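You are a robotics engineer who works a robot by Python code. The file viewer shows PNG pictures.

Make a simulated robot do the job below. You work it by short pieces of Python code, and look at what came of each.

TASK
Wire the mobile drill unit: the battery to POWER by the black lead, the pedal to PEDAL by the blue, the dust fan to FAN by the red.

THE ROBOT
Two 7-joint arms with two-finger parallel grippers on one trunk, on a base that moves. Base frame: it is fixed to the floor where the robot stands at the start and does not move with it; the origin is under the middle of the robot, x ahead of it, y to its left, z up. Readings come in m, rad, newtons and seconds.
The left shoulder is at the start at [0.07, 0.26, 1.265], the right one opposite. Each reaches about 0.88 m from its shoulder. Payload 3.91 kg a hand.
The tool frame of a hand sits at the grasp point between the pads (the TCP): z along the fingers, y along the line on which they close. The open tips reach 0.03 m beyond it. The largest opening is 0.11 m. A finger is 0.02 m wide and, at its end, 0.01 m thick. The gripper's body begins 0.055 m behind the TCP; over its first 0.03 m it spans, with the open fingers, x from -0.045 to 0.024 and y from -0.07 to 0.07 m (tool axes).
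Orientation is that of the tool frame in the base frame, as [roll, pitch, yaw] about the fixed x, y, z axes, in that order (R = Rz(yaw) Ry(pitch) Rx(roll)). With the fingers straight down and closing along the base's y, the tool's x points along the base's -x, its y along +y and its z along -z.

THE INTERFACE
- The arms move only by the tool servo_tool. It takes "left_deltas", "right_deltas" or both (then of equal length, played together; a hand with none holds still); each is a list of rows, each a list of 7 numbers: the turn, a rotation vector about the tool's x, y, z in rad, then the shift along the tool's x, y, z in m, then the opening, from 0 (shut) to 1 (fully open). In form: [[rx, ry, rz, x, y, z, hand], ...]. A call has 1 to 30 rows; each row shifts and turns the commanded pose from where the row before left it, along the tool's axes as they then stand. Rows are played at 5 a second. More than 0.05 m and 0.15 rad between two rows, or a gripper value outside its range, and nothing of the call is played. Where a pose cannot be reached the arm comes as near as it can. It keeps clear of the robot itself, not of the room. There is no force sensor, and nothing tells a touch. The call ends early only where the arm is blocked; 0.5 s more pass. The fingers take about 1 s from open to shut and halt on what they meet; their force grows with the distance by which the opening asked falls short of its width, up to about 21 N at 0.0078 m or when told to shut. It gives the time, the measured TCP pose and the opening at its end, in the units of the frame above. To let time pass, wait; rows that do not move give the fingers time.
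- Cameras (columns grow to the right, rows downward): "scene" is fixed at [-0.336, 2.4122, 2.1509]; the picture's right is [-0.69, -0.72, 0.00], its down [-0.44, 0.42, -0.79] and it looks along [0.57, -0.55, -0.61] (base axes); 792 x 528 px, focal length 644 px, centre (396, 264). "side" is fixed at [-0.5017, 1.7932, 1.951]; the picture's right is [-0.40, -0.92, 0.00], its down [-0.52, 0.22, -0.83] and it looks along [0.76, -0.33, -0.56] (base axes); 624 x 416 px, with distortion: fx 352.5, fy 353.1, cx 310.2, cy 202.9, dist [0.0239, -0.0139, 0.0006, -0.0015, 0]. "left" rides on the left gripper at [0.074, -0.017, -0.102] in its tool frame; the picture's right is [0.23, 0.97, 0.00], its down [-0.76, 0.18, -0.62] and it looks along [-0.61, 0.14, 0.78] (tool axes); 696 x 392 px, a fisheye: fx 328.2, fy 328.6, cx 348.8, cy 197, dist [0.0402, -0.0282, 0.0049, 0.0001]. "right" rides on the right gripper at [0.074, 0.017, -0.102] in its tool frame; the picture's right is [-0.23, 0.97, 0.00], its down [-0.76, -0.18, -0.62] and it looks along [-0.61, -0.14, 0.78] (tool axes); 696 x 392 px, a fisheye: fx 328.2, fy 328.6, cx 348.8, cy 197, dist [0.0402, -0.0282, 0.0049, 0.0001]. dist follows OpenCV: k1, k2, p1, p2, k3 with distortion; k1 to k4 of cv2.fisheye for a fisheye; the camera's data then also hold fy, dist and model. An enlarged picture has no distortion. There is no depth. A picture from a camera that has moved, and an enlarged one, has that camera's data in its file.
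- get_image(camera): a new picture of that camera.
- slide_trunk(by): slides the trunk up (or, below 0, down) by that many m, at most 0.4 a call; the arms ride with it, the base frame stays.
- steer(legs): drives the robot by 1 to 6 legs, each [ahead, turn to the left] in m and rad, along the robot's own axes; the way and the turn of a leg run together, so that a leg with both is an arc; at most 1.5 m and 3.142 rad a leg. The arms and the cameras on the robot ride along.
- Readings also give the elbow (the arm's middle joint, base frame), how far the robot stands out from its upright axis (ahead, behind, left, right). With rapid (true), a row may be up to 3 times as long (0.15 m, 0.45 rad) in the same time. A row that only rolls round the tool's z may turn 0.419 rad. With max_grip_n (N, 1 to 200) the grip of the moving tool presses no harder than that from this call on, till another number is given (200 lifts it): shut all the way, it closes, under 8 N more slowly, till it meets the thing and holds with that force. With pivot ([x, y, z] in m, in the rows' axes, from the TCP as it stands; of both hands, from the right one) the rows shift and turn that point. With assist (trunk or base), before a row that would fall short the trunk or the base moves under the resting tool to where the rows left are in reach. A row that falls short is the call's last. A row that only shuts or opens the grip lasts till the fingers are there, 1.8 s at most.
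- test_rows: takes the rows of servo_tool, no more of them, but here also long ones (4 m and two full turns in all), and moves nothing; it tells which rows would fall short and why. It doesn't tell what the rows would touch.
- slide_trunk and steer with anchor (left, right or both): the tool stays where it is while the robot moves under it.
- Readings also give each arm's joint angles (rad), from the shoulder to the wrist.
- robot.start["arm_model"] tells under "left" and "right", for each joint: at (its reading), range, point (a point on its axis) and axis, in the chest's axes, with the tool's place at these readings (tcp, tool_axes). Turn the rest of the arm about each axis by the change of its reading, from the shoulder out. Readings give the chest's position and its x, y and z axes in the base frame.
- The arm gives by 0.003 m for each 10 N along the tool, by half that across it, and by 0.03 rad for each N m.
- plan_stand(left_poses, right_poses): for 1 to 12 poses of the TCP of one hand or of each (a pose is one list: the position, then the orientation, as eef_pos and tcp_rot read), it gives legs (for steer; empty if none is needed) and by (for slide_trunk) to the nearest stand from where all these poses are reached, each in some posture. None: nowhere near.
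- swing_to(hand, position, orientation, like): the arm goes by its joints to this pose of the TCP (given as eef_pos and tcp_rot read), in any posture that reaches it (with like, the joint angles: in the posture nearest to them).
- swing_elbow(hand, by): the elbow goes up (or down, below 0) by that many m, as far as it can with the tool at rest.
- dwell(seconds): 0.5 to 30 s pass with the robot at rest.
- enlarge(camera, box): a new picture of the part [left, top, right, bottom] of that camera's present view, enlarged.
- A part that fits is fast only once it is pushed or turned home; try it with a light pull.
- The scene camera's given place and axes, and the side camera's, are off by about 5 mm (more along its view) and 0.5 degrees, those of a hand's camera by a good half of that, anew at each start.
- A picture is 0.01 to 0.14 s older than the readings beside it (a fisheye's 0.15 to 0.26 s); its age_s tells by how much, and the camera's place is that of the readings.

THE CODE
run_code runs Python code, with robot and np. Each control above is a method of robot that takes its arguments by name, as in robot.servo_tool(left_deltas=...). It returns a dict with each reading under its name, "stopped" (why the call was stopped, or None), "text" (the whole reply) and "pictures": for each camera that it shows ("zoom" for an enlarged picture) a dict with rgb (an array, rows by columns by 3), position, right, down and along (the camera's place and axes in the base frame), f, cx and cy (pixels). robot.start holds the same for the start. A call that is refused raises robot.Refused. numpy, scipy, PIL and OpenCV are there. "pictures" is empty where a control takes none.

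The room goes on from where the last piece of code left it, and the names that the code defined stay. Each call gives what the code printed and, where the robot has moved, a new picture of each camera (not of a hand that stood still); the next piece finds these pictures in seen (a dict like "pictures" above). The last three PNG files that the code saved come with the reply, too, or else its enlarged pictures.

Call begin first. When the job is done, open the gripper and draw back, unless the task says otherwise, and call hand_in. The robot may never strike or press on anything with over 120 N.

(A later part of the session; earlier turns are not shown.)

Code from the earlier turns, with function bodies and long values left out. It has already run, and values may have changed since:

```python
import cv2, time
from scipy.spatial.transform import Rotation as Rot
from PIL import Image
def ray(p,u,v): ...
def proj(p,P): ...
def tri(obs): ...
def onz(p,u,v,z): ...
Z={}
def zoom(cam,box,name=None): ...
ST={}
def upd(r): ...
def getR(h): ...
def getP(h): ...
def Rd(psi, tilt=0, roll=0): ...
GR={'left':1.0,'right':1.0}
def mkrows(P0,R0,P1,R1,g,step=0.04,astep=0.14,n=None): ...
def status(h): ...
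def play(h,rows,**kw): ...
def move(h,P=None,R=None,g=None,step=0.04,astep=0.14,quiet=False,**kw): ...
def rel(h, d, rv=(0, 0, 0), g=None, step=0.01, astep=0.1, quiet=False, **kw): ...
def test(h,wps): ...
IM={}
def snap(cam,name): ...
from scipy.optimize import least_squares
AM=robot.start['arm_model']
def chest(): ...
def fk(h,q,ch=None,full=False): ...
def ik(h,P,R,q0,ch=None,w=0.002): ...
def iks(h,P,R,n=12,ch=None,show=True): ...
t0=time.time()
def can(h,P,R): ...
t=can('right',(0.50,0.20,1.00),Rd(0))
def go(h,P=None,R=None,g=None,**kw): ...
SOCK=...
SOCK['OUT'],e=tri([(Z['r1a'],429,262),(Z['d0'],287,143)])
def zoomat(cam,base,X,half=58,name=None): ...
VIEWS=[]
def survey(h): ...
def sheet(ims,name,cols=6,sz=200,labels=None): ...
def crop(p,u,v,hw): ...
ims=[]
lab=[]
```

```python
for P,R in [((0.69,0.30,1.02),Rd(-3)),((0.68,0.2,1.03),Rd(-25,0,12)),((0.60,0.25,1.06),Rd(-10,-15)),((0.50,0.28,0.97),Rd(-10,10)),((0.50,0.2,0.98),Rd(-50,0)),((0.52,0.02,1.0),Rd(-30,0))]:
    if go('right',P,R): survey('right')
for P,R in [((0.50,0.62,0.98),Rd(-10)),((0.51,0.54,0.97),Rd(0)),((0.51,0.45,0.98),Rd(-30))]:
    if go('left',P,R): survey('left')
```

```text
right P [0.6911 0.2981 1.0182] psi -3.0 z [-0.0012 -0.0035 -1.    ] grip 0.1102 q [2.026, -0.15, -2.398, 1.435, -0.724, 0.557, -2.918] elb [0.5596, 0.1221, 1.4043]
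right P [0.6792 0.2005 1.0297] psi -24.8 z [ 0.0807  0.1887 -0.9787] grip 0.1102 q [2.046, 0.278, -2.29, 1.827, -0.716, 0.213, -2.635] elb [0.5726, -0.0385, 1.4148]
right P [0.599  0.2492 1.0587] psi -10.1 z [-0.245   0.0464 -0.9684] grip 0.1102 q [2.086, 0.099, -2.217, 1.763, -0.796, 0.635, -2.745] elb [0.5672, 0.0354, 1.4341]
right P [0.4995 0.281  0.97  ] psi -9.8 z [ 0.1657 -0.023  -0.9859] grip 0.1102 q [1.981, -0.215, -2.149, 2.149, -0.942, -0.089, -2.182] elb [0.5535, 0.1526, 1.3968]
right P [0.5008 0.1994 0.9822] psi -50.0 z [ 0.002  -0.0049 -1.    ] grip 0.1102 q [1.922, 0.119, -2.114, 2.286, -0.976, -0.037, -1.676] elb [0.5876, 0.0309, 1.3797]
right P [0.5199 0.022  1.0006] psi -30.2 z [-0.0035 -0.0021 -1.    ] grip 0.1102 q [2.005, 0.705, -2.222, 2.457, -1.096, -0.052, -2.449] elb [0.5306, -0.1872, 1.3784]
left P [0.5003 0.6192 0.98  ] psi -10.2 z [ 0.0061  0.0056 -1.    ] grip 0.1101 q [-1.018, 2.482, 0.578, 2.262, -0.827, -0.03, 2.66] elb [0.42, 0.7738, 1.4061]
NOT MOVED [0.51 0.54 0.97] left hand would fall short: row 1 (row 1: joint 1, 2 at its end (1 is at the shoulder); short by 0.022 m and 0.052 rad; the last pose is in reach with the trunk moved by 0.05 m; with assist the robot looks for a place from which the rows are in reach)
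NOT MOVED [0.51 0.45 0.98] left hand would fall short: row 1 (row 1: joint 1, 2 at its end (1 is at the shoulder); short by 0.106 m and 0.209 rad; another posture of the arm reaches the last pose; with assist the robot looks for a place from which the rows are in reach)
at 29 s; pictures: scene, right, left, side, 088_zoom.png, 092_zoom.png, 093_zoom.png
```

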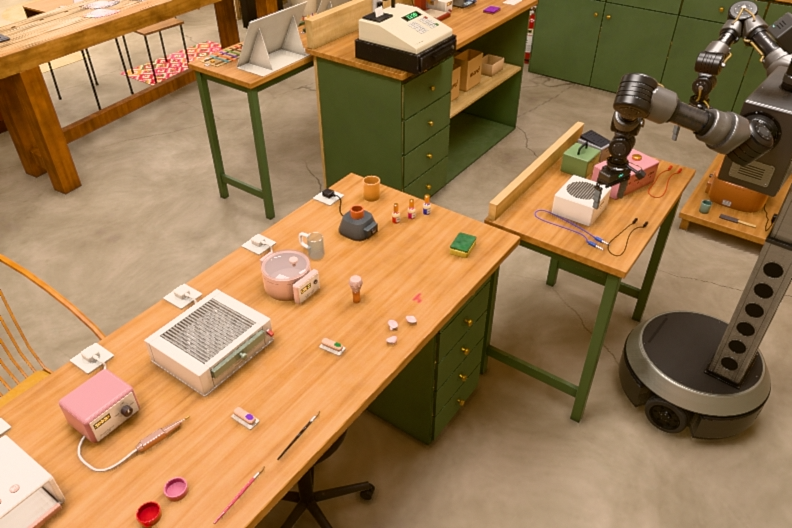

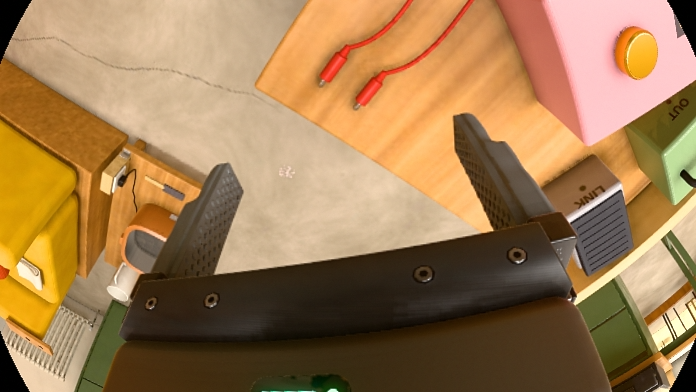

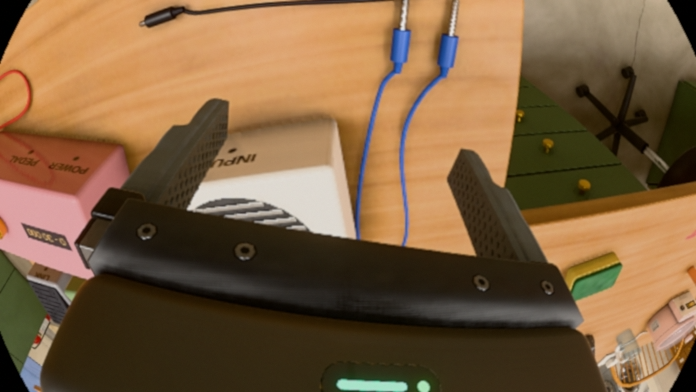

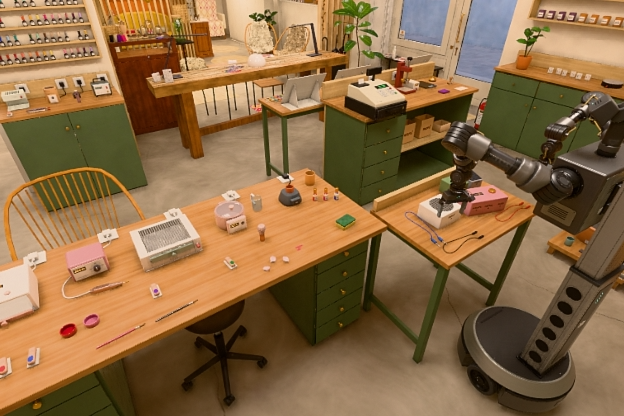

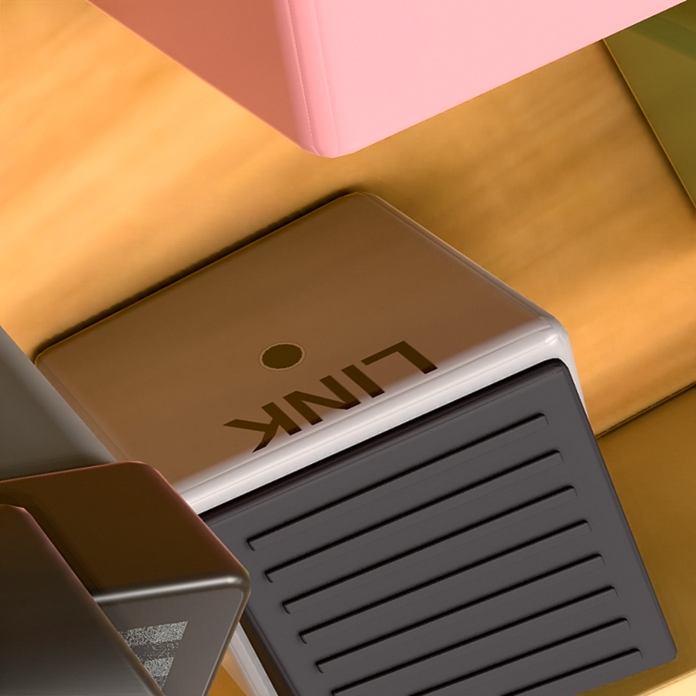

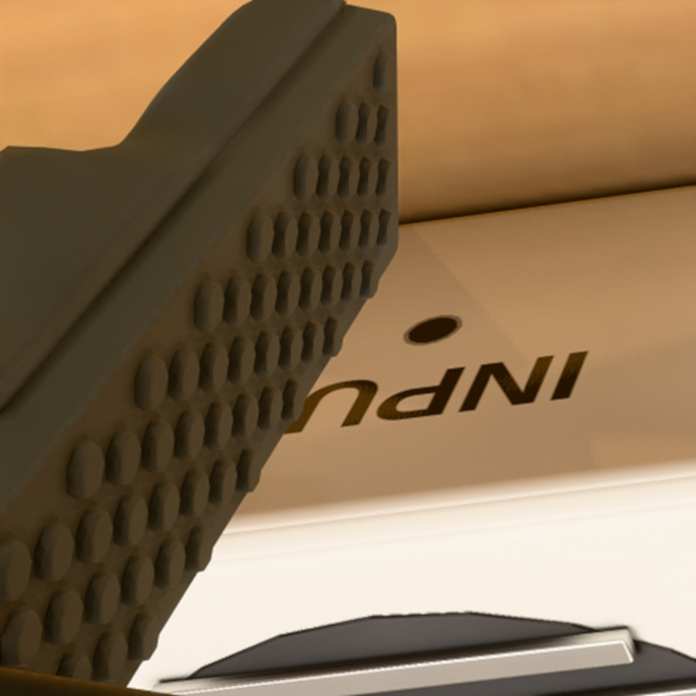

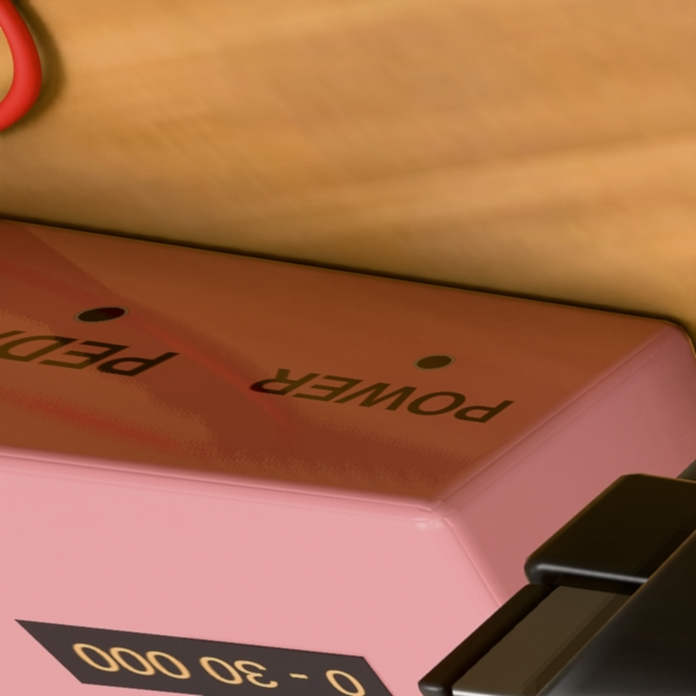

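```python
r=upd(robot.slide_trunk(by=0.15));status('left');status('right')
go('left',(0.58,0.62,1.2),Rd(-30))
o=iks('left',(0.58,0.60,1.2),Rd(-40),n=25)
```

```text
left P [0.502  0.6186 1.1292] psi -10.2 z [ 0.0041  0.006  -1.    ] grip 0.1101 q [-1.023, 2.478, 0.588, 2.262, -0.836, -0.03, 2.662] elb [0.4256, 0.7714, 1.5554]
right P [0.5206 0.0201 1.1498] psi -30.3 z [-0.0043  0.0006 -1.    ] grip 0.1102 q [2.002, 0.707, -2.222, 2.456, -1.094, -0.054, -2.45] elb [0.5346, -0.1882, 1.5252]
left P [0.5788 0.6206 1.1996] psi -29.9 z [-0.0023 -0.004  -1.    ] grip 0.1101 q [-0.923, 2.532, 0.682, 2.007, -0.929, 0.286, 2.196] elb [0.4195, 0.7528, 1.5913]
   0 [-0.98  2.54  0.8   2.01 -1.    0.26  2.06] margin 0.03 elbow [0.43 0.75 1.58]
   8 [ 2.06  0.67 -2.15  2.   -1.17  0.23  2.04] margin 0.29 elbow [0.43 0.77 1.55]
   12 [ 2.24 -0.37  2.51  2.03  0.74  0.3   2.42] margin 0.04 elbow [0.48 0.44 1.62]
at 33 s; pictures: scene, right, left, side
```

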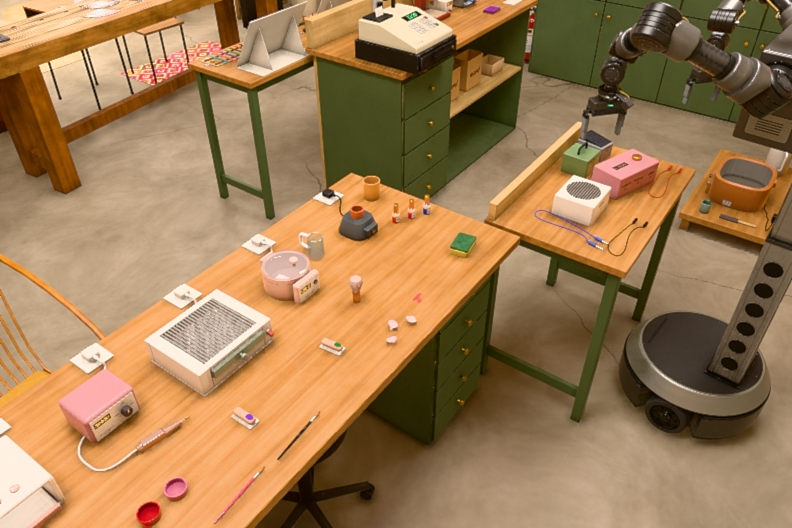

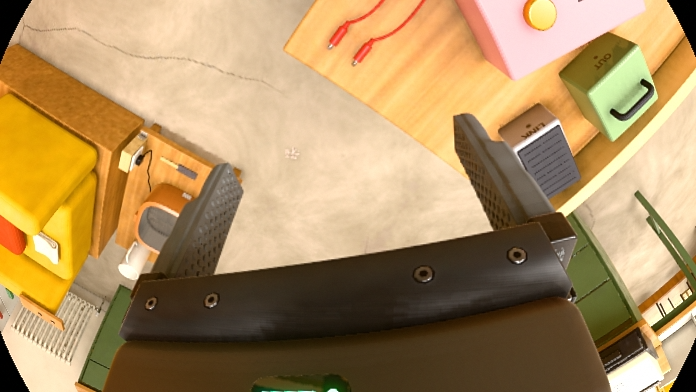

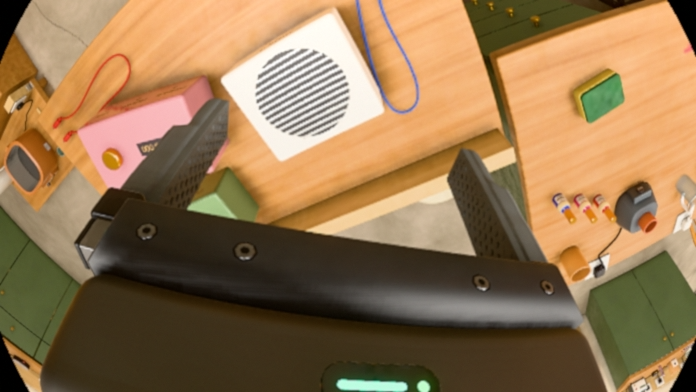

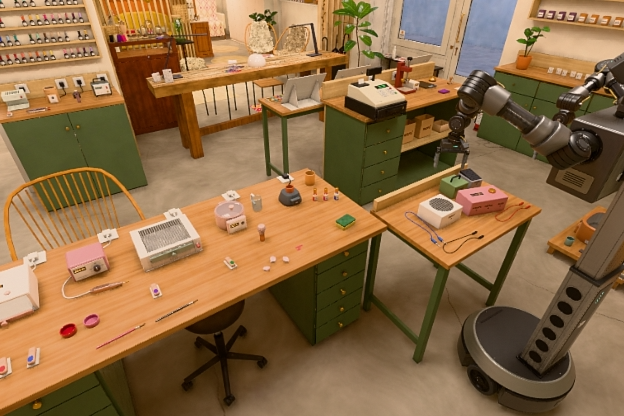

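```python
def swing(h,P,R,like=None):
    kw={} if like is None else {'like':[float(x) for x in like]}
    try:
        r=upd(robot.swing_to(hand=h,position=[float(x) for x in P],orientation=[float(x) for x in Rot.from_matrix(R).as_euler('xyz')],**kw))
        print(r['stopped']);status(h);return True
    except robot.Refused as e:
        print('refused',e);return False
swing('left',(0.58,0.60,1.2),Rd(-40),[2.06,0.67,-2.15,2.,-1.17,0.23,2.04])
```

```text
refused it found no way there; nothing moved
at 33 s; pictures: scene, side
```

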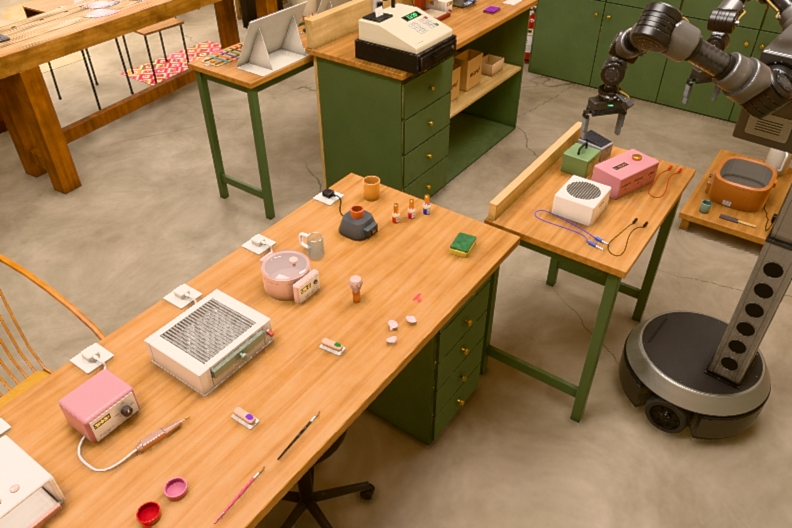

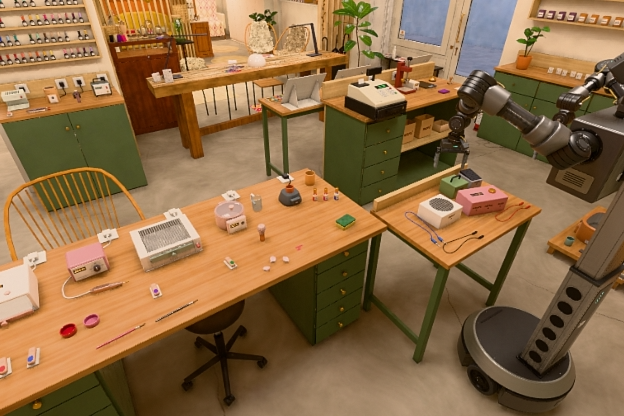

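```python
go('left',(0.43,0.86,1.22),Rd(-20))
o=iks('left',(0.44,0.82,1.22),Rd(-20),n=25)
q,e,m=ik('left',np.array((0.44,0.82,1.22)),Rd(-20),np.array([1.8,1.3,-1.9,1.9,-1.3,0.1,2.0]));print(q,e,m)
swing('left',(0.44,0.82,1.22),Rd(-20),q)
```

```text
left P [0.4291 0.8625 1.222 ] psi -20.0 z [-0.0009 -0.0024 -1.    ] grip 0.1101 q [-0.241, 1.97, 0.058, 1.965, -1.236, 0.283, 1.616] elb [0.2032, 0.8809, 1.5513]
   0 [-0.32  2.15 -0.01  2.09 -0.97  0.29  1.81] margin 0.42 elbow [0.23 0.85 1.6 ]
   14 [2.15 0.07 1.96 2.09 0.92 0.3  2.11] margin 0.42 elbow [0.48 0.62 1.61]
   19 [ 2.59  1.3  -2.57  2.06 -1.47  0.21  1.76] margin 0.00 elbow [0.22 0.89 1.5 ]
[ 2.5892  1.295  -2.5656  2.0569 -1.4661  0.2098  1.7602] 0.0013682353141100108 7.872714924417323e-09
None
left P [0.4387 0.8205 1.2201] psi -20.0 z [-0.0002 -0.0006 -1.    ] grip 0.1101 q [-0.314, 2.18, -0.058, 2.094, -0.923, 0.298, 1.82] elb [0.2338, 0.8463, 1.6114]
at 37 s; pictures: scene, left, side
```

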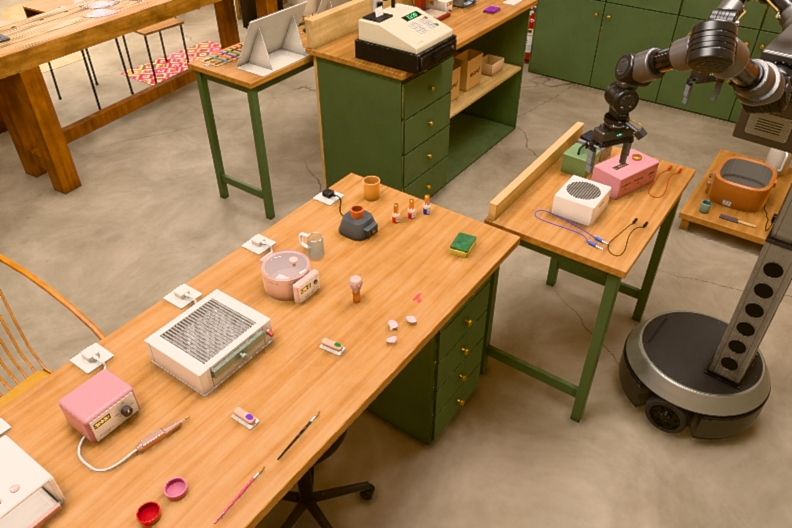

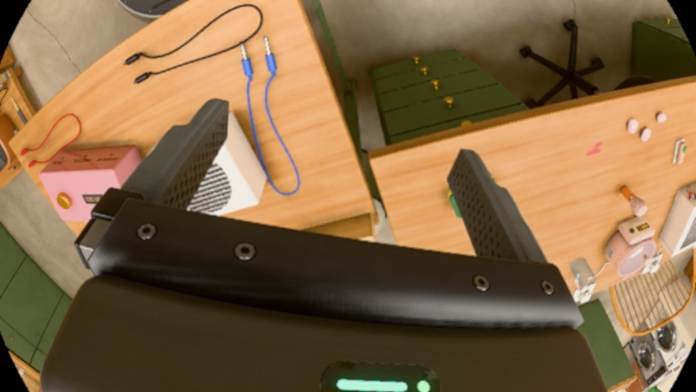

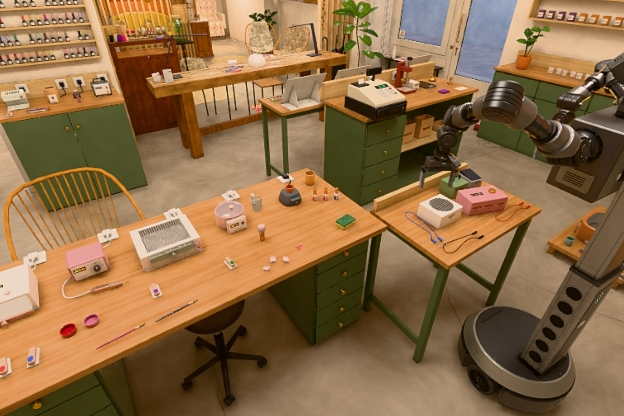

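```python
q0=np.array(ST['left_joint angles'])
for qt in [np.array([1.7,1.0,-1.8,1.9,-1.15,0.1,1.8]),np.array([1.5,1.1,-1.7,1.9,-1.15,0.1,1.8])]:
    for s in np.linspace(0,1,6):
        P,R,pts=fk('left',q0+(qt-q0)*s,full=True);print(P,R[:,2],pts[3])
    print()
```

```text
[0.4384 0.8208 1.221 ] [-0.001   0.0018 -1.    ] [0.2332 0.8472 1.6101]
[0.4038 0.8508 1.1893] [ 0.1219 -0.1166 -0.9857] [0.15   0.884  1.5437]
[0.417  0.8185 1.1342] [ 0.1975 -0.2778 -0.9401] [0.1361 0.9035 1.4528]
[0.4716 0.75   1.1015] [ 0.2001 -0.4048 -0.8922] [0.1902 0.9054 1.3854]
[0.5369 0.6821 1.1083] [ 0.153  -0.414  -0.8973] [0.2819 0.8885 1.3772]
[0.5956 0.6501 1.1509] [ 0.1448 -0.2503 -0.9573] [0.3664 0.8521 1.4378]

[0.4384 0.8208 1.221 ] [-0.001   0.0018 -1.    ] [0.2332 0.8472 1.6101]
[0.4005 0.8535 1.1897] [ 0.0981 -0.0994 -0.9902] [0.1553 0.8817 1.5505]
[0.401  0.8309 1.1338] [ 0.1585 -0.2433 -0.9569] [0.1337 0.9016 1.4673]
[0.4402 0.7732 1.0905] [ 0.1607 -0.3686 -0.9156] [0.1707 0.9066 1.3964]
[0.4959 0.7099 1.0789] [ 0.1116 -0.4057 -0.9071] [0.248  0.8962 1.3682]
[0.5514 0.6711 1.0992] [ 0.0699 -0.3013 -0.951 ] [0.3337 0.8699 1.3971]
at 37 s; pictures: none, as the robot has not moved
```

```python
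qt=np.array([1.5,1.1,-1.7,1.9,-1.15,0.1,1.8]);P,R=fk('left',qt)
swing('left',P,R,qt)
```

```text
None
left P [0.5519 0.6697 1.0989] psi -24.8 z [ 0.0724 -0.2982 -0.9518] grip 0.1101 q [1.407, 1.107, -1.583, 1.897, -1.196, 0.072, 1.784] elb [0.3332, 0.8674, 1.3878]
at 41 s; pictures: scene, left, side
```

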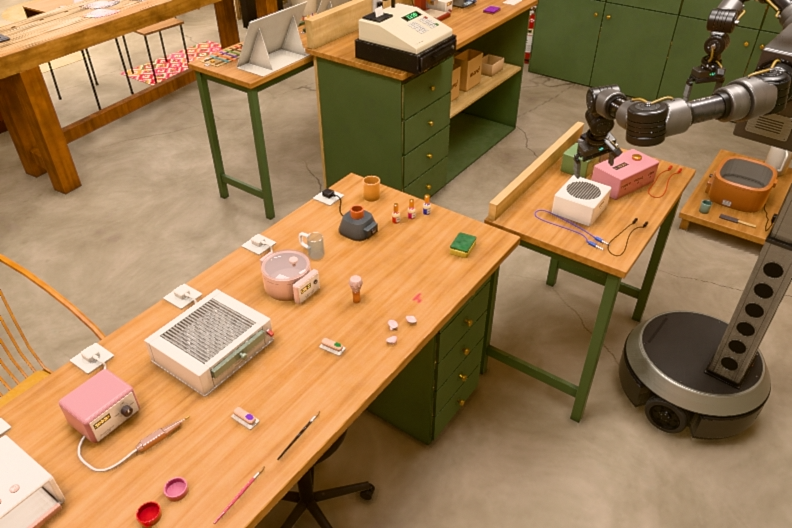

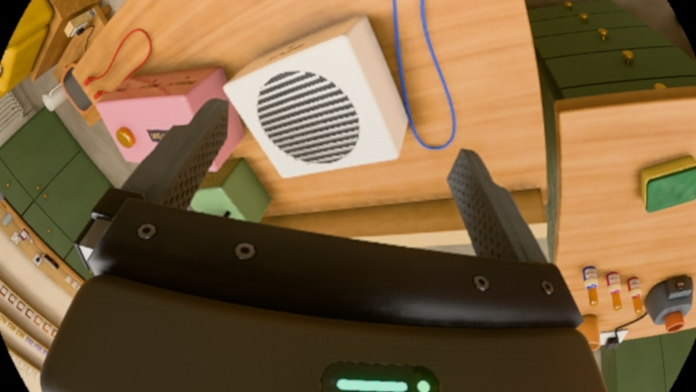

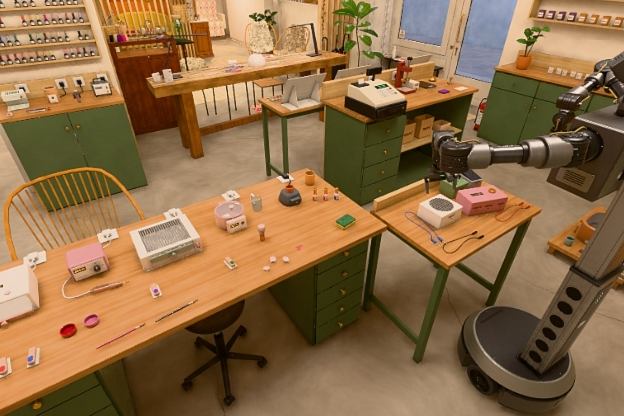

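```python
go('left',(0.55,0.56,1.16),Rd(-25))
r=upd(robot.slide_trunk(by=-0.12));status('left');status('right')
for P,R in [((0.51,0.54,0.98),Rd(-12)),((0.50,0.52,0.98),Rd(-60)),((0.51,0.42,0.98),Rd(-45)),((0.52,0.36,0.99),Rd(-25)),((0.54,0.36,1.0),Rd(-35,-10,-10)),((0.68,0.36,1.03),Rd(-45)),((0.68,0.30,1.03),Rd(-10)),((0.70,0.26,1.03),Rd(-30,0,-12))]:
    if go('left',P,R): survey('left')
ims=[];lab=[]
for i,v in enumerate(VIEWS):
    for k,z in v['z'].items():
        u,w=proj(z,SOCK[k])[0];ims.append(crop(z,u,w,110));lab.append(f'{i} {k}')
sheet(ims,'a.png',cols=9,sz=150,labels=lab)
```

```text
left P [0.5501 0.5597 1.1632] psi -25.1 z [-0.0043  0.0027 -1.    ] grip 0.1101 q [1.824, 0.663, -1.925, 2.117, -1.302, 0.07, 2.452] elb [0.4535, 0.7676, 1.4877]
left P [0.549  0.5626 1.041 ] psi -25.1 z [-0.0025  0.0018 -1.    ] grip 0.1101 q [1.824, 0.661, -1.937, 2.117, -1.292, 0.066, 2.452] elb [0.459, 0.7667, 1.3723]
right P [0.5199 0.0202 1.031 ] psi -30.3 z [-0.0025 -0.0004 -1.    ] grip 0.1102 q [1.983, 0.705, -2.225, 2.449, -1.091, -0.073, -2.456] elb [0.5376, -0.1849, 1.4088]
left P [0.5126 0.5402 0.9781] psi -12.1 z [ 0.0013  0.0013 -1.    ] grip 0.1101 q [1.719, 0.606, -2.035, 2.218, -1.194, -0.126, 2.813] elb [0.4776, 0.7514, 1.3339]
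left P [0.499  0.5185 0.9829] psi -60.3 z [-0.0037 -0.0067 -1.    ] grip 0.1101 q [1.705, 0.555, -2.021, 2.257, -1.194, -0.141, 2.061] elb [0.4855, 0.7398, 1.3353]
left P [0.5096 0.4195 0.9801] psi -44.7 z [ 0.0032  0.0047 -1.    ] grip 0.1101 q [1.688, 0.26, -1.955, 2.166, -1.218, -0.103, 2.548] elb [0.5328, 0.6343, 1.3315]
left P [0.5197 0.3621 0.9893] psi -24.8 z [ 0.0035 -0.0067 -1.    ] grip 0.1101 q [1.679, 0.12, -1.885, 2.053, -1.25, -0.047, 2.939] elb [0.5455, 0.5818, 1.3316]
left P [0.5408 0.3592 0.9998] psi -36.8 z [-0.2449 -0.0447 -0.9685] grip 0.1101 q [1.676, 0.141, -1.871, 1.801, -1.23, 0.284, 2.491] elb [0.5452, 0.5932, 1.3313]
left P [0.6806 0.3593 1.0302] psi -45.0 z [-0.0045  0.0068 -1.    ] grip 0.1101 q [1.792, 0.003, -2.009, 1.377, -1.19, 0.302, 2.061] elb [0.544, 0.5364, 1.3705]
left P [0.6796 0.2988 1.0299] psi -10.2 z [ 0.0034  0.002  -1.    ] grip 0.1101 q [1.719, -0.12, -1.88, 1.225, -1.311, 0.244, 2.641] elb [0.5469, 0.4934, 1.3466]
left P [0.702  0.2614 1.0308] psi -29.7 z [-0.1017 -0.186  -0.9773] grip 0.1101 q [1.71, -0.183, -1.953, 0.993, -1.162, 0.51, 2.194] elb [0.5427, 0.4687, 1.3402]
at 55 s; pictures: scene, right, left, side, a.png
```

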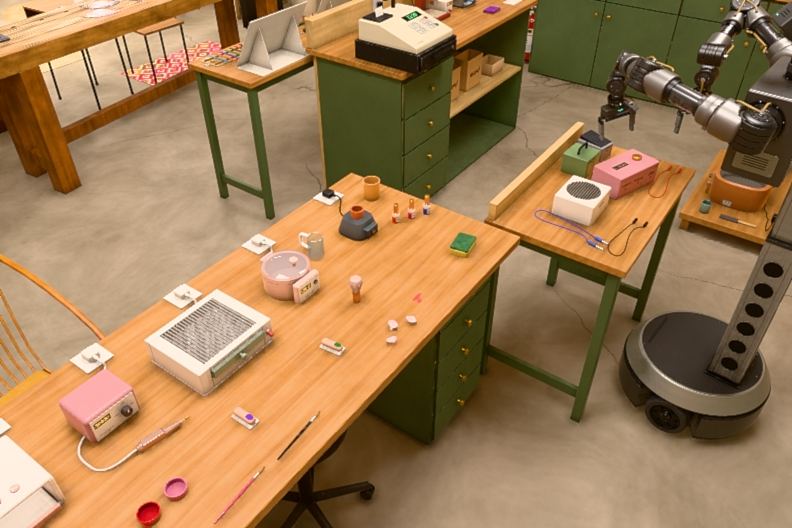

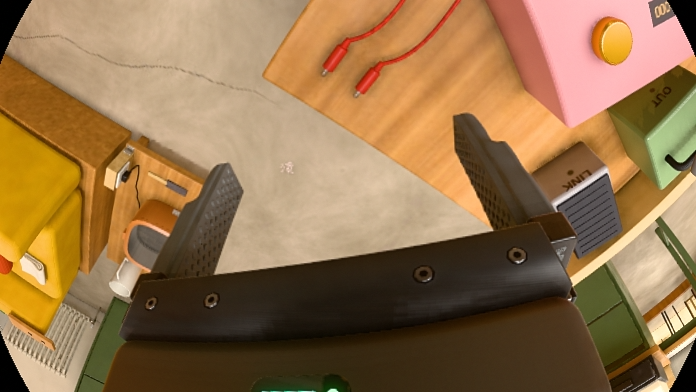

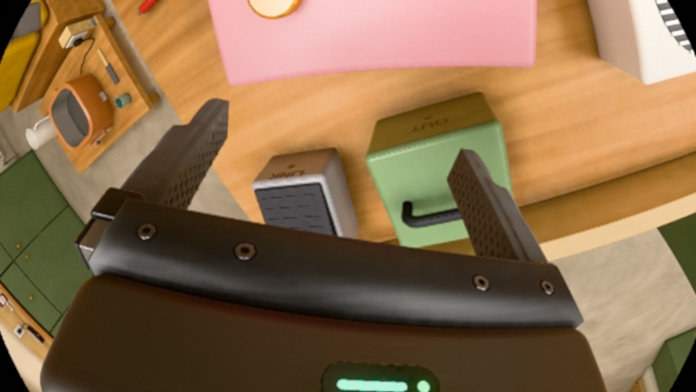

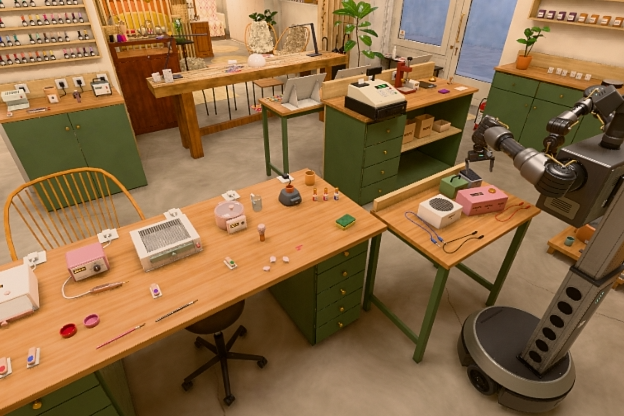

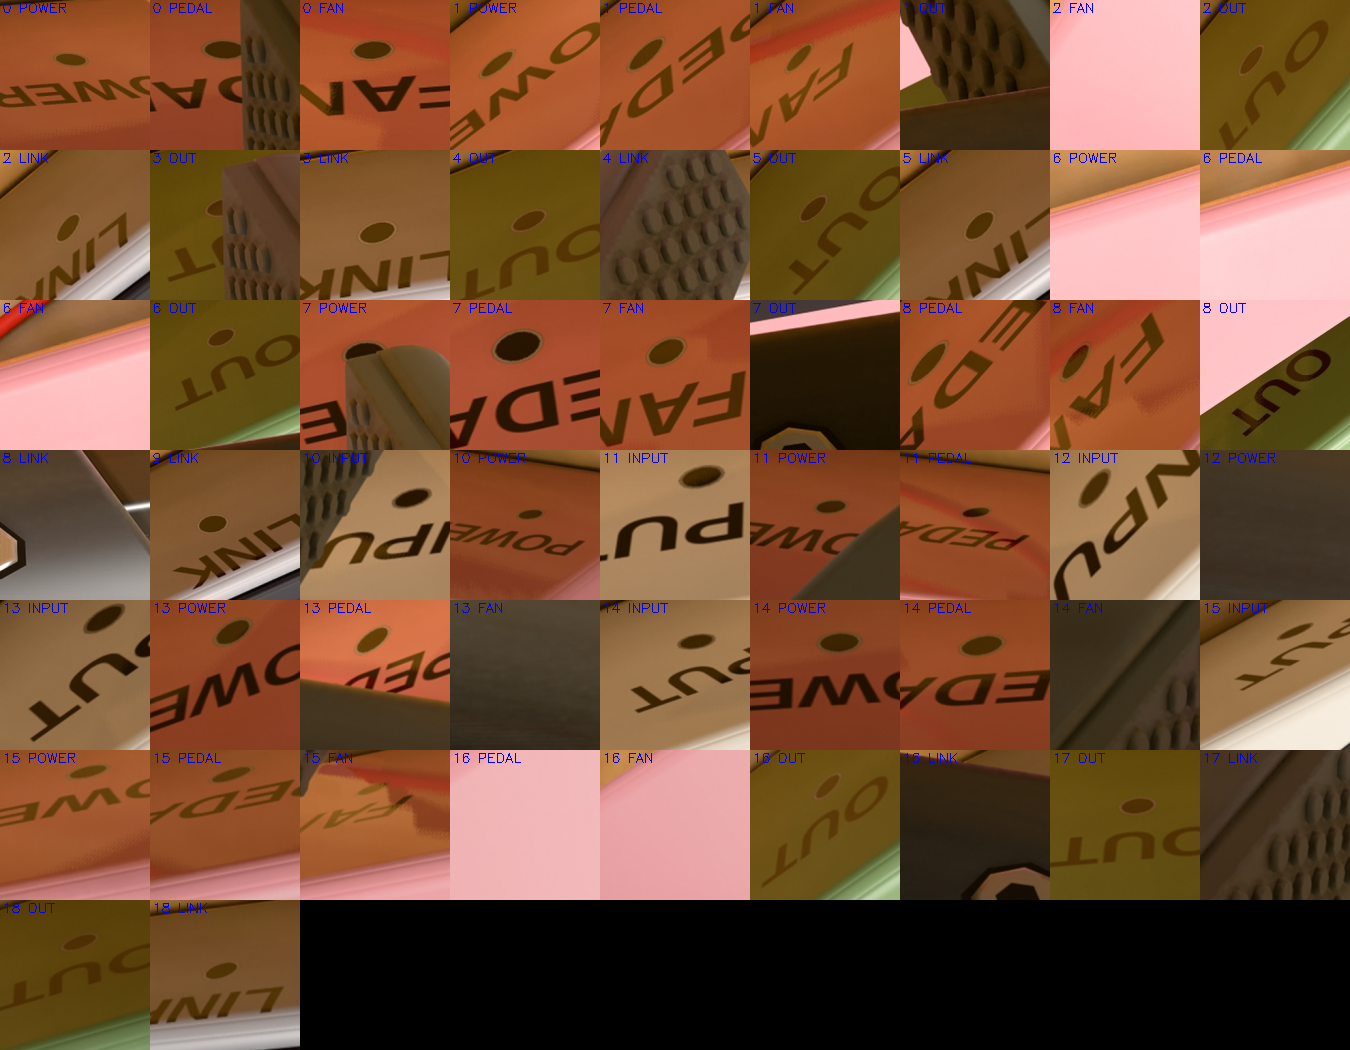

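```python
man={'0 POWER':(70,59),'0 FAN':(372,50),'1 POWER':(497,64),'1 PEDAL':(646,54),'1 FAN':(799,58),'2 OUT':(1252,60),'2 LINK':(68,227),'3 LINK':(377,232),'4 OUT':(528,221),'5 OUT':(814,209),'5 LINK':(979,226),'6 OUT':(220,337),'7 PEDAL':(517,346),'7 FAN':(666,351),'8 PEDAL':(928,362),'8 FAN':(1075,361),'9 LINK':(213,524),'10 INPUT':(412,498),'10 POWER':(530,514),'11 INPUT':(702,476),'11 POWER':(831,506),'11 PEDAL':(976,512),'12 INPUT':(1095,488),'13 INPUT':(104,618),'13 POWER':(232,632),'13 PEDAL':(373,640),'14 INPUT':(696,641),'14 POWER':(839,642),'14 PEDAL':(981,645),'15 INPUT':(1295,630),'15 POWER':(87,772),'15 PEDAL':(231,773),'16 OUT':(827,786),'17 OUT':(1137,805),'18 OUT':(79,942),'18 LINK':(221,970)}
def camR(p):
    M=np.stack([p['right'],p['down'],p['along']],1);U,_,Vt=np.linalg.svd(M);return U@Vt
OBS=[]
for key,(x,y) in man.items():
    i,k=key.split();i=int(i);z=VIEWS[i]['z'][k];u0,v0=proj(z,SOCK[k])[0]
    u=u0+((x%150+0.5)*220/150-110);v=v0+((y%150+0.5)*220/150-110)
    d=np.array([(u-z['cx'])/z['f'],(v-z['cy'])/z['f'],1]);OBS.append((i,k,d/np.linalg.norm(d),0.0006))
# nominal mounts
for h in GR:
    T=np.array([v['R'].T@(v['full']['position']-v['P']) for v in VIEWS if v['h']==h])
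    print(h,T.mean(0),T.std(0))
    Q=Rot.from_matrix([v['R'].T@camR(v['full']) for v in VIEWS if v['h']==h]);print(Q.mean().as_matrix(),(Q*Q.mean().inv()).as_rotvec().std(0))
# SIFT
def camdirs(p,uv):
    K=np.array([[p['f'],0,p['cx']],[0,p['fy'],p['cy']],[0,0,1.]])
    x=cv2.fisheye.undistortPoints(np.array(uv,float)[None],K,np.array(p['dist'],float))[0]
    d=np.c_[x,np.ones(len(x))];return d/np.linalg.norm(d,axis=1)[:,None]
MASK={}
for h,poly in {'right':[(110,392),(110,335),(130,275),(180,200),(220,155),(250,185),(230,265),(480,225),(445,160),(450,105),(485,115),(560,205),(585,235),(600,330),(620,392)],'left':[(35,392),(70,235),(100,185),(170,118),(215,90),(238,100),(232,150),(200,203),(465,245),(440,180),(460,140),(490,165),(565,260),(605,392)]}.items():
    m=np.full((392,696),255,np.uint8);cv2.fillPoly(m,[np.array(poly)],0)
    yy,xx=np.mgrid[:392,:696];m[np.hypot(xx-348,yy-197)>335]=0;MASK[h]=m
sift=cv2.SIFT_create(contrastThreshold=0.015)
for v in VIEWS:
    kp,de=sift.detectAndCompute(cv2.cvtColor(v['full']['rgb'],cv2.COLOR_RGB2GRAY),MASK[v['h']])
    ok=[i for i,k in enumerate(kp) if k.size<12]
    v['d']=camdirs(v['full'],[kp[i].pt for i in ok]);v['de']=de[ok]
print([len(v['d']) for v in VIEWS])
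bf=cv2.BFMatcher();MATCH=[]
for i in range(len(VIEWS)):
    for j in range(i+1,len(VIEWS)):
        a,b=VIEWS[i],VIEWS[j]
        ms=[m for m,n in bf.knnMatch(a['de'],b['de'],k=2) if m.distance<0.7*n.distance]
        if not ms: continue
        da=a['d'][[m.queryIdx for m in ms]];db=b['d'][[m.trainIdx for m in ms]]
        wa=da@camR(a['full']).T;wb=db@camR(b['full']).T;t=b['full']['position']-a['full']['position']
        n=np.cross(t,wa);n/=np.linalg.norm(n,axis=1)[:,None];e=np.sum(n*wb,1)
        ok=np.abs(e)<0.03
        if ok.sum()>5: MATCH.append((i,j,da[ok],db[ok]))
print(len(MATCH),sum(len(m[2]) for m in MATCH))
```

```text
left [ 0.0734 -0.0169 -0.1034] [0.0011 0.0006 0.0009]
[[ 0.2275 -0.7618 -0.6066]
 [ 0.9738  0.178   0.1417]
 [ 0.0001 -0.6229  0.7823]] [0.0011 0.0008 0.0015]
right [ 0.0746  0.0178 -0.1015] [0.0007 0.0009 0.0007]
[[-0.2276 -0.7614 -0.6071]
 [ 0.9738 -0.1778 -0.142 ]
 [ 0.0002 -0.6235  0.7818]] [0.0015 0.001  0.001 ]
[533, 631, 726, 419, 484, 697, 627, 610, 527, 653, 499, 471, 568, 435, 608, 458, 420, 403, 391]
112 3289
at 55 s; pictures: none, as the robot has not moved
```

```python
names=list(SOCK);NV=len(VIEWS)
def unpack(x):
    mt={'left':x[0:6],'right':x[6:12]};pts=x[12:30].reshape(6,3);nz=x[30:30+6*NV].reshape(NV,6)
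    cams=[]
    for v,n in zip(VIEWS,nz):
        R=camR(v['full']);m=mt[v['h']]
        cams.append((v['full']['position']+R@m[:3]+n[:3],Rot.from_rotvec(n[3:]).as_matrix()@R@Rot.from_rotvec(m[3:]).as_matrix()))
    return mt,pts,nz,cams
def res(x,usesift=True):
    mt,pts,nz,cams=unpack(x);r=[]
    for h in mt: r+= [mt[h][:3]/0.003,mt[h][3:]/0.006]
    r+=[(nz[:,:3]/0.0008).ravel(),(nz[:,3:]/0.0012).ravel()]
    for i,k,d,s in OBS:
        c,R=cams[i];w=R.T@(pts[names.index(k)]-c);w/=np.linalg.norm(w);r.append((w-d)/s)
    if usesift:
      for i,j,da,db in MATCH:
        wa=da@cams[i][1].T;wb=db@cams[j][1].T;t=cams[j][0]-cams[i][0]
        na=np.cross(t,wa);nb=np.cross(t,wb)
        e=np.sum(na*wb,1)/np.sqrt(np.sum(na**2,1)+np.sum(nb**2,1))/0.002
        r.append(np.sign(e)*np.sqrt(np.log1p(e**2)))
    return np.concatenate(r)
x0=np.r_[np.zeros(12),np.array([SOCK[k] for k in names]).ravel(),np.zeros(6*NV)]
for us in (False,True):
    s=least_squares(lambda x:res(x,us),x0,x_scale=0.001,max_nfev=25)
    mt,pts,nz,cams=unpack(s.x);cov=np.sqrt(np.diag(np.linalg.inv(s.jac.T@s.jac)))
    print('cost',s.cost,len(s.fun));print(mt);print(cov[:12]);print(dict(zip(names,pts)));print(cov[12:30]);print(nz.std(0))
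    x0=s.x
    print(np.linalg.norm(s.fun[12+6*NV:12+6*NV+3*len(OBS)].reshape(-1,3),axis=1).round(1))
```

```text
cost 75.65651244231329 234
{'left': array([-0.0011, -0.0018, -0.0046, -0.0109,  0.0035,  0.0077]), 'right': array([ 0.0015, -0.0018, -0.0103, -0.0049, -0.0002,  0.0026])}
[0.001  0.0014 0.0013 0.0037 0.003  0.0022 0.0013 0.0016 0.0013 0.0038
 0.0037 0.0023]
{'INPUT': array([0.5584, 0.527 , 0.8619]), 'POWER': array([0.5656, 0.3504, 0.8626]), 'PEDAL': array([0.5551, 0.2762, 0.8629]), 'FAN': array([0.5441, 0.2023, 0.863 ]), 'OUT': array([0.7471, 0.2881, 0.8611]), 'LINK': array([0.7716, 0.1427, 0.8653])}
[0.0009 0.0009 0.0018 0.0008 0.0008 0.0017 0.0008 0.0008 0.0017 0.0009
 0.0009 0.0019 0.001  0.0008 0.0023 0.0011 0.0011 0.0019]
[0.0007 0.0013 0.0007 0.0009 0.0006 0.0009]
[0.5 0.4 1.1 1.2 0.4 0.4 0.4 0.1 0.6 0.3 0.2 0.8 0.6 0.5 0.3 0.3 0.1 1.8
 2.  1.9 0.5 2.  0.8 1.2 1.2 0.7 0.6 0.9 0.8 0.3 0.5 0.7 0.4 0.4 0.4 0.4]
cost 1247.2222454580508 3523
{'left': array([-0.0017,  0.0026, -0.003 ,  0.0015,  0.0102,  0.007 ]), 'right': array([ 0.0019, -0.0002, -0.0081, -0.0012,  0.0063,  0.0002])}
[0.0007 0.001  0.0012 0.0012 0.0014 0.0013 0.0007 0.001  0.0012 0.0011
 0.0014 0.0013]
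{'INPUT': array([0.5597, 0.5276, 0.8628]), 'POWER': array([0.5676, 0.3509, 0.8621]), 'PEDAL': array([0.5573, 0.2768, 0.8619]), 'FAN': array([0.5471, 0.2025, 0.8617]), 'OUT': array([0.7475, 0.2896, 0.8633]), 'LINK': array([0.7744, 0.1446, 0.8637])}
[0.0007 0.0007 0.0015 0.0007 0.0007 0.0015 0.0007 0.0007 0.0015 0.0007
 0.0008 0.0015 0.0008 0.0007 0.0017 0.0009 0.0009 0.0016]
[0.0009 0.0016 0.0008 0.0023 0.0022 0.0036]
[0.1 0.5 0.8 0.1 0.1 1.3 0.2 0.5 0.6 0.3 0.7 1.6 0.5 0.2 0.6 0.7 0.2 1.3
 0.8 2.2 0.6 1.8 1.5 1.9 0.4 0.3 0.8 1.  1.3 0.6 0.4 1.9 0.3 1.8 0.7 0.9]
at 55 s; pictures: none, as the robot has not moved
```

```python
MT={h:mt[h].copy() for h in mt}
SOCK={k:p.copy() for k,p in zip(names,pts)}
NOM={}
for h,sg in (('left',-1),('right',1)):
    Q=Rot.from_matrix([v['R'].T@camR(v['full']) for v in VIEWS if v['h']==h]).mean().as_matrix()
    NOM[h]=(np.array([0.074,0.017*sg,-0.102]),Q)
def cal(p,h=None):
    h=h or p['cam'];q=dict(p);R=camR(p);m=MT[h]
    q['position']=p['position']+R@m[:3];R=R@Rot.from_rotvec(m[3:]).as_matrix()
    q['right'],q['down'],q['along']=R.T;return q
def intool(p,h=None):
    h=h or p['cam'];q=dict(p);q['position']=NOM[h][0];q['right'],q['down'],q['along']=NOM[h][1].T
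    return cal(q,h)
def grip(h,g,n=1,**kw):
    GR[h]=g;r=upd(robot.servo_tool(**{h+'_deltas':[[0,0,0,0,0,0,g]]*n},**kw));return r
def rest(s=0.6): return upd(robot.dwell(seconds=s))
go('left',(0.55,0.52,1.03),Rd(-30))
FC={}
def mark(p,Ps,col=(0,255,0),im=None):
    im=np.ascontiguousarray(p['rgb']).copy() if im is None else im
    for u,v in proj(p,np.array(Ps)):
        if abs(u)<5000 and abs(v)<5000: cv2.drawMarker(im,(int(round(u)),int(round(v))),col,cv2.MARKER_CROSS,9,1)
    return im
ims=[]
for h in GR:
    for g in (1.0,0.55,0.12):
        grip(h,g,3);rest();w=ST[h+'_grip_width'];f=snap(h,'tmp');ft=intool(f)
        for sg in (-1,1):
            X=np.array([0,sg*w/2,0.025]);z=zoomat(h,ft,X,50);zt=intool(z);FC[h,g,sg]=(zt,w)
            ims.append(mark(zt,[[a,sg*w/2,b] for a in(-0.01,0.01) for b in (0.03,0.02)]))
        print(h,g,w)
    grip(h,1.0,3)
sheet(ims[:6],'a.png',cols=3,sz=464);sheet(ims[6:],'b.png',cols=3,sz=464)
```

```text
left P [0.5492 0.5198 1.03  ] psi -30.1 z [-0.0004  0.0032 -1.    ] grip 0.1101 q [1.847, 0.536, -2.0, 2.131, -1.208, 0.052, 2.494] elb [0.4843, 0.7288, 1.379]
left 1.0 0.1101
left 0.55 0.0605
left 0.12 0.0132
right 1.0 0.1102
right 0.55 0.0609
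right 0.12 0.0132
at 72 s; pictures: scene, left, side, a.png, b.png
```

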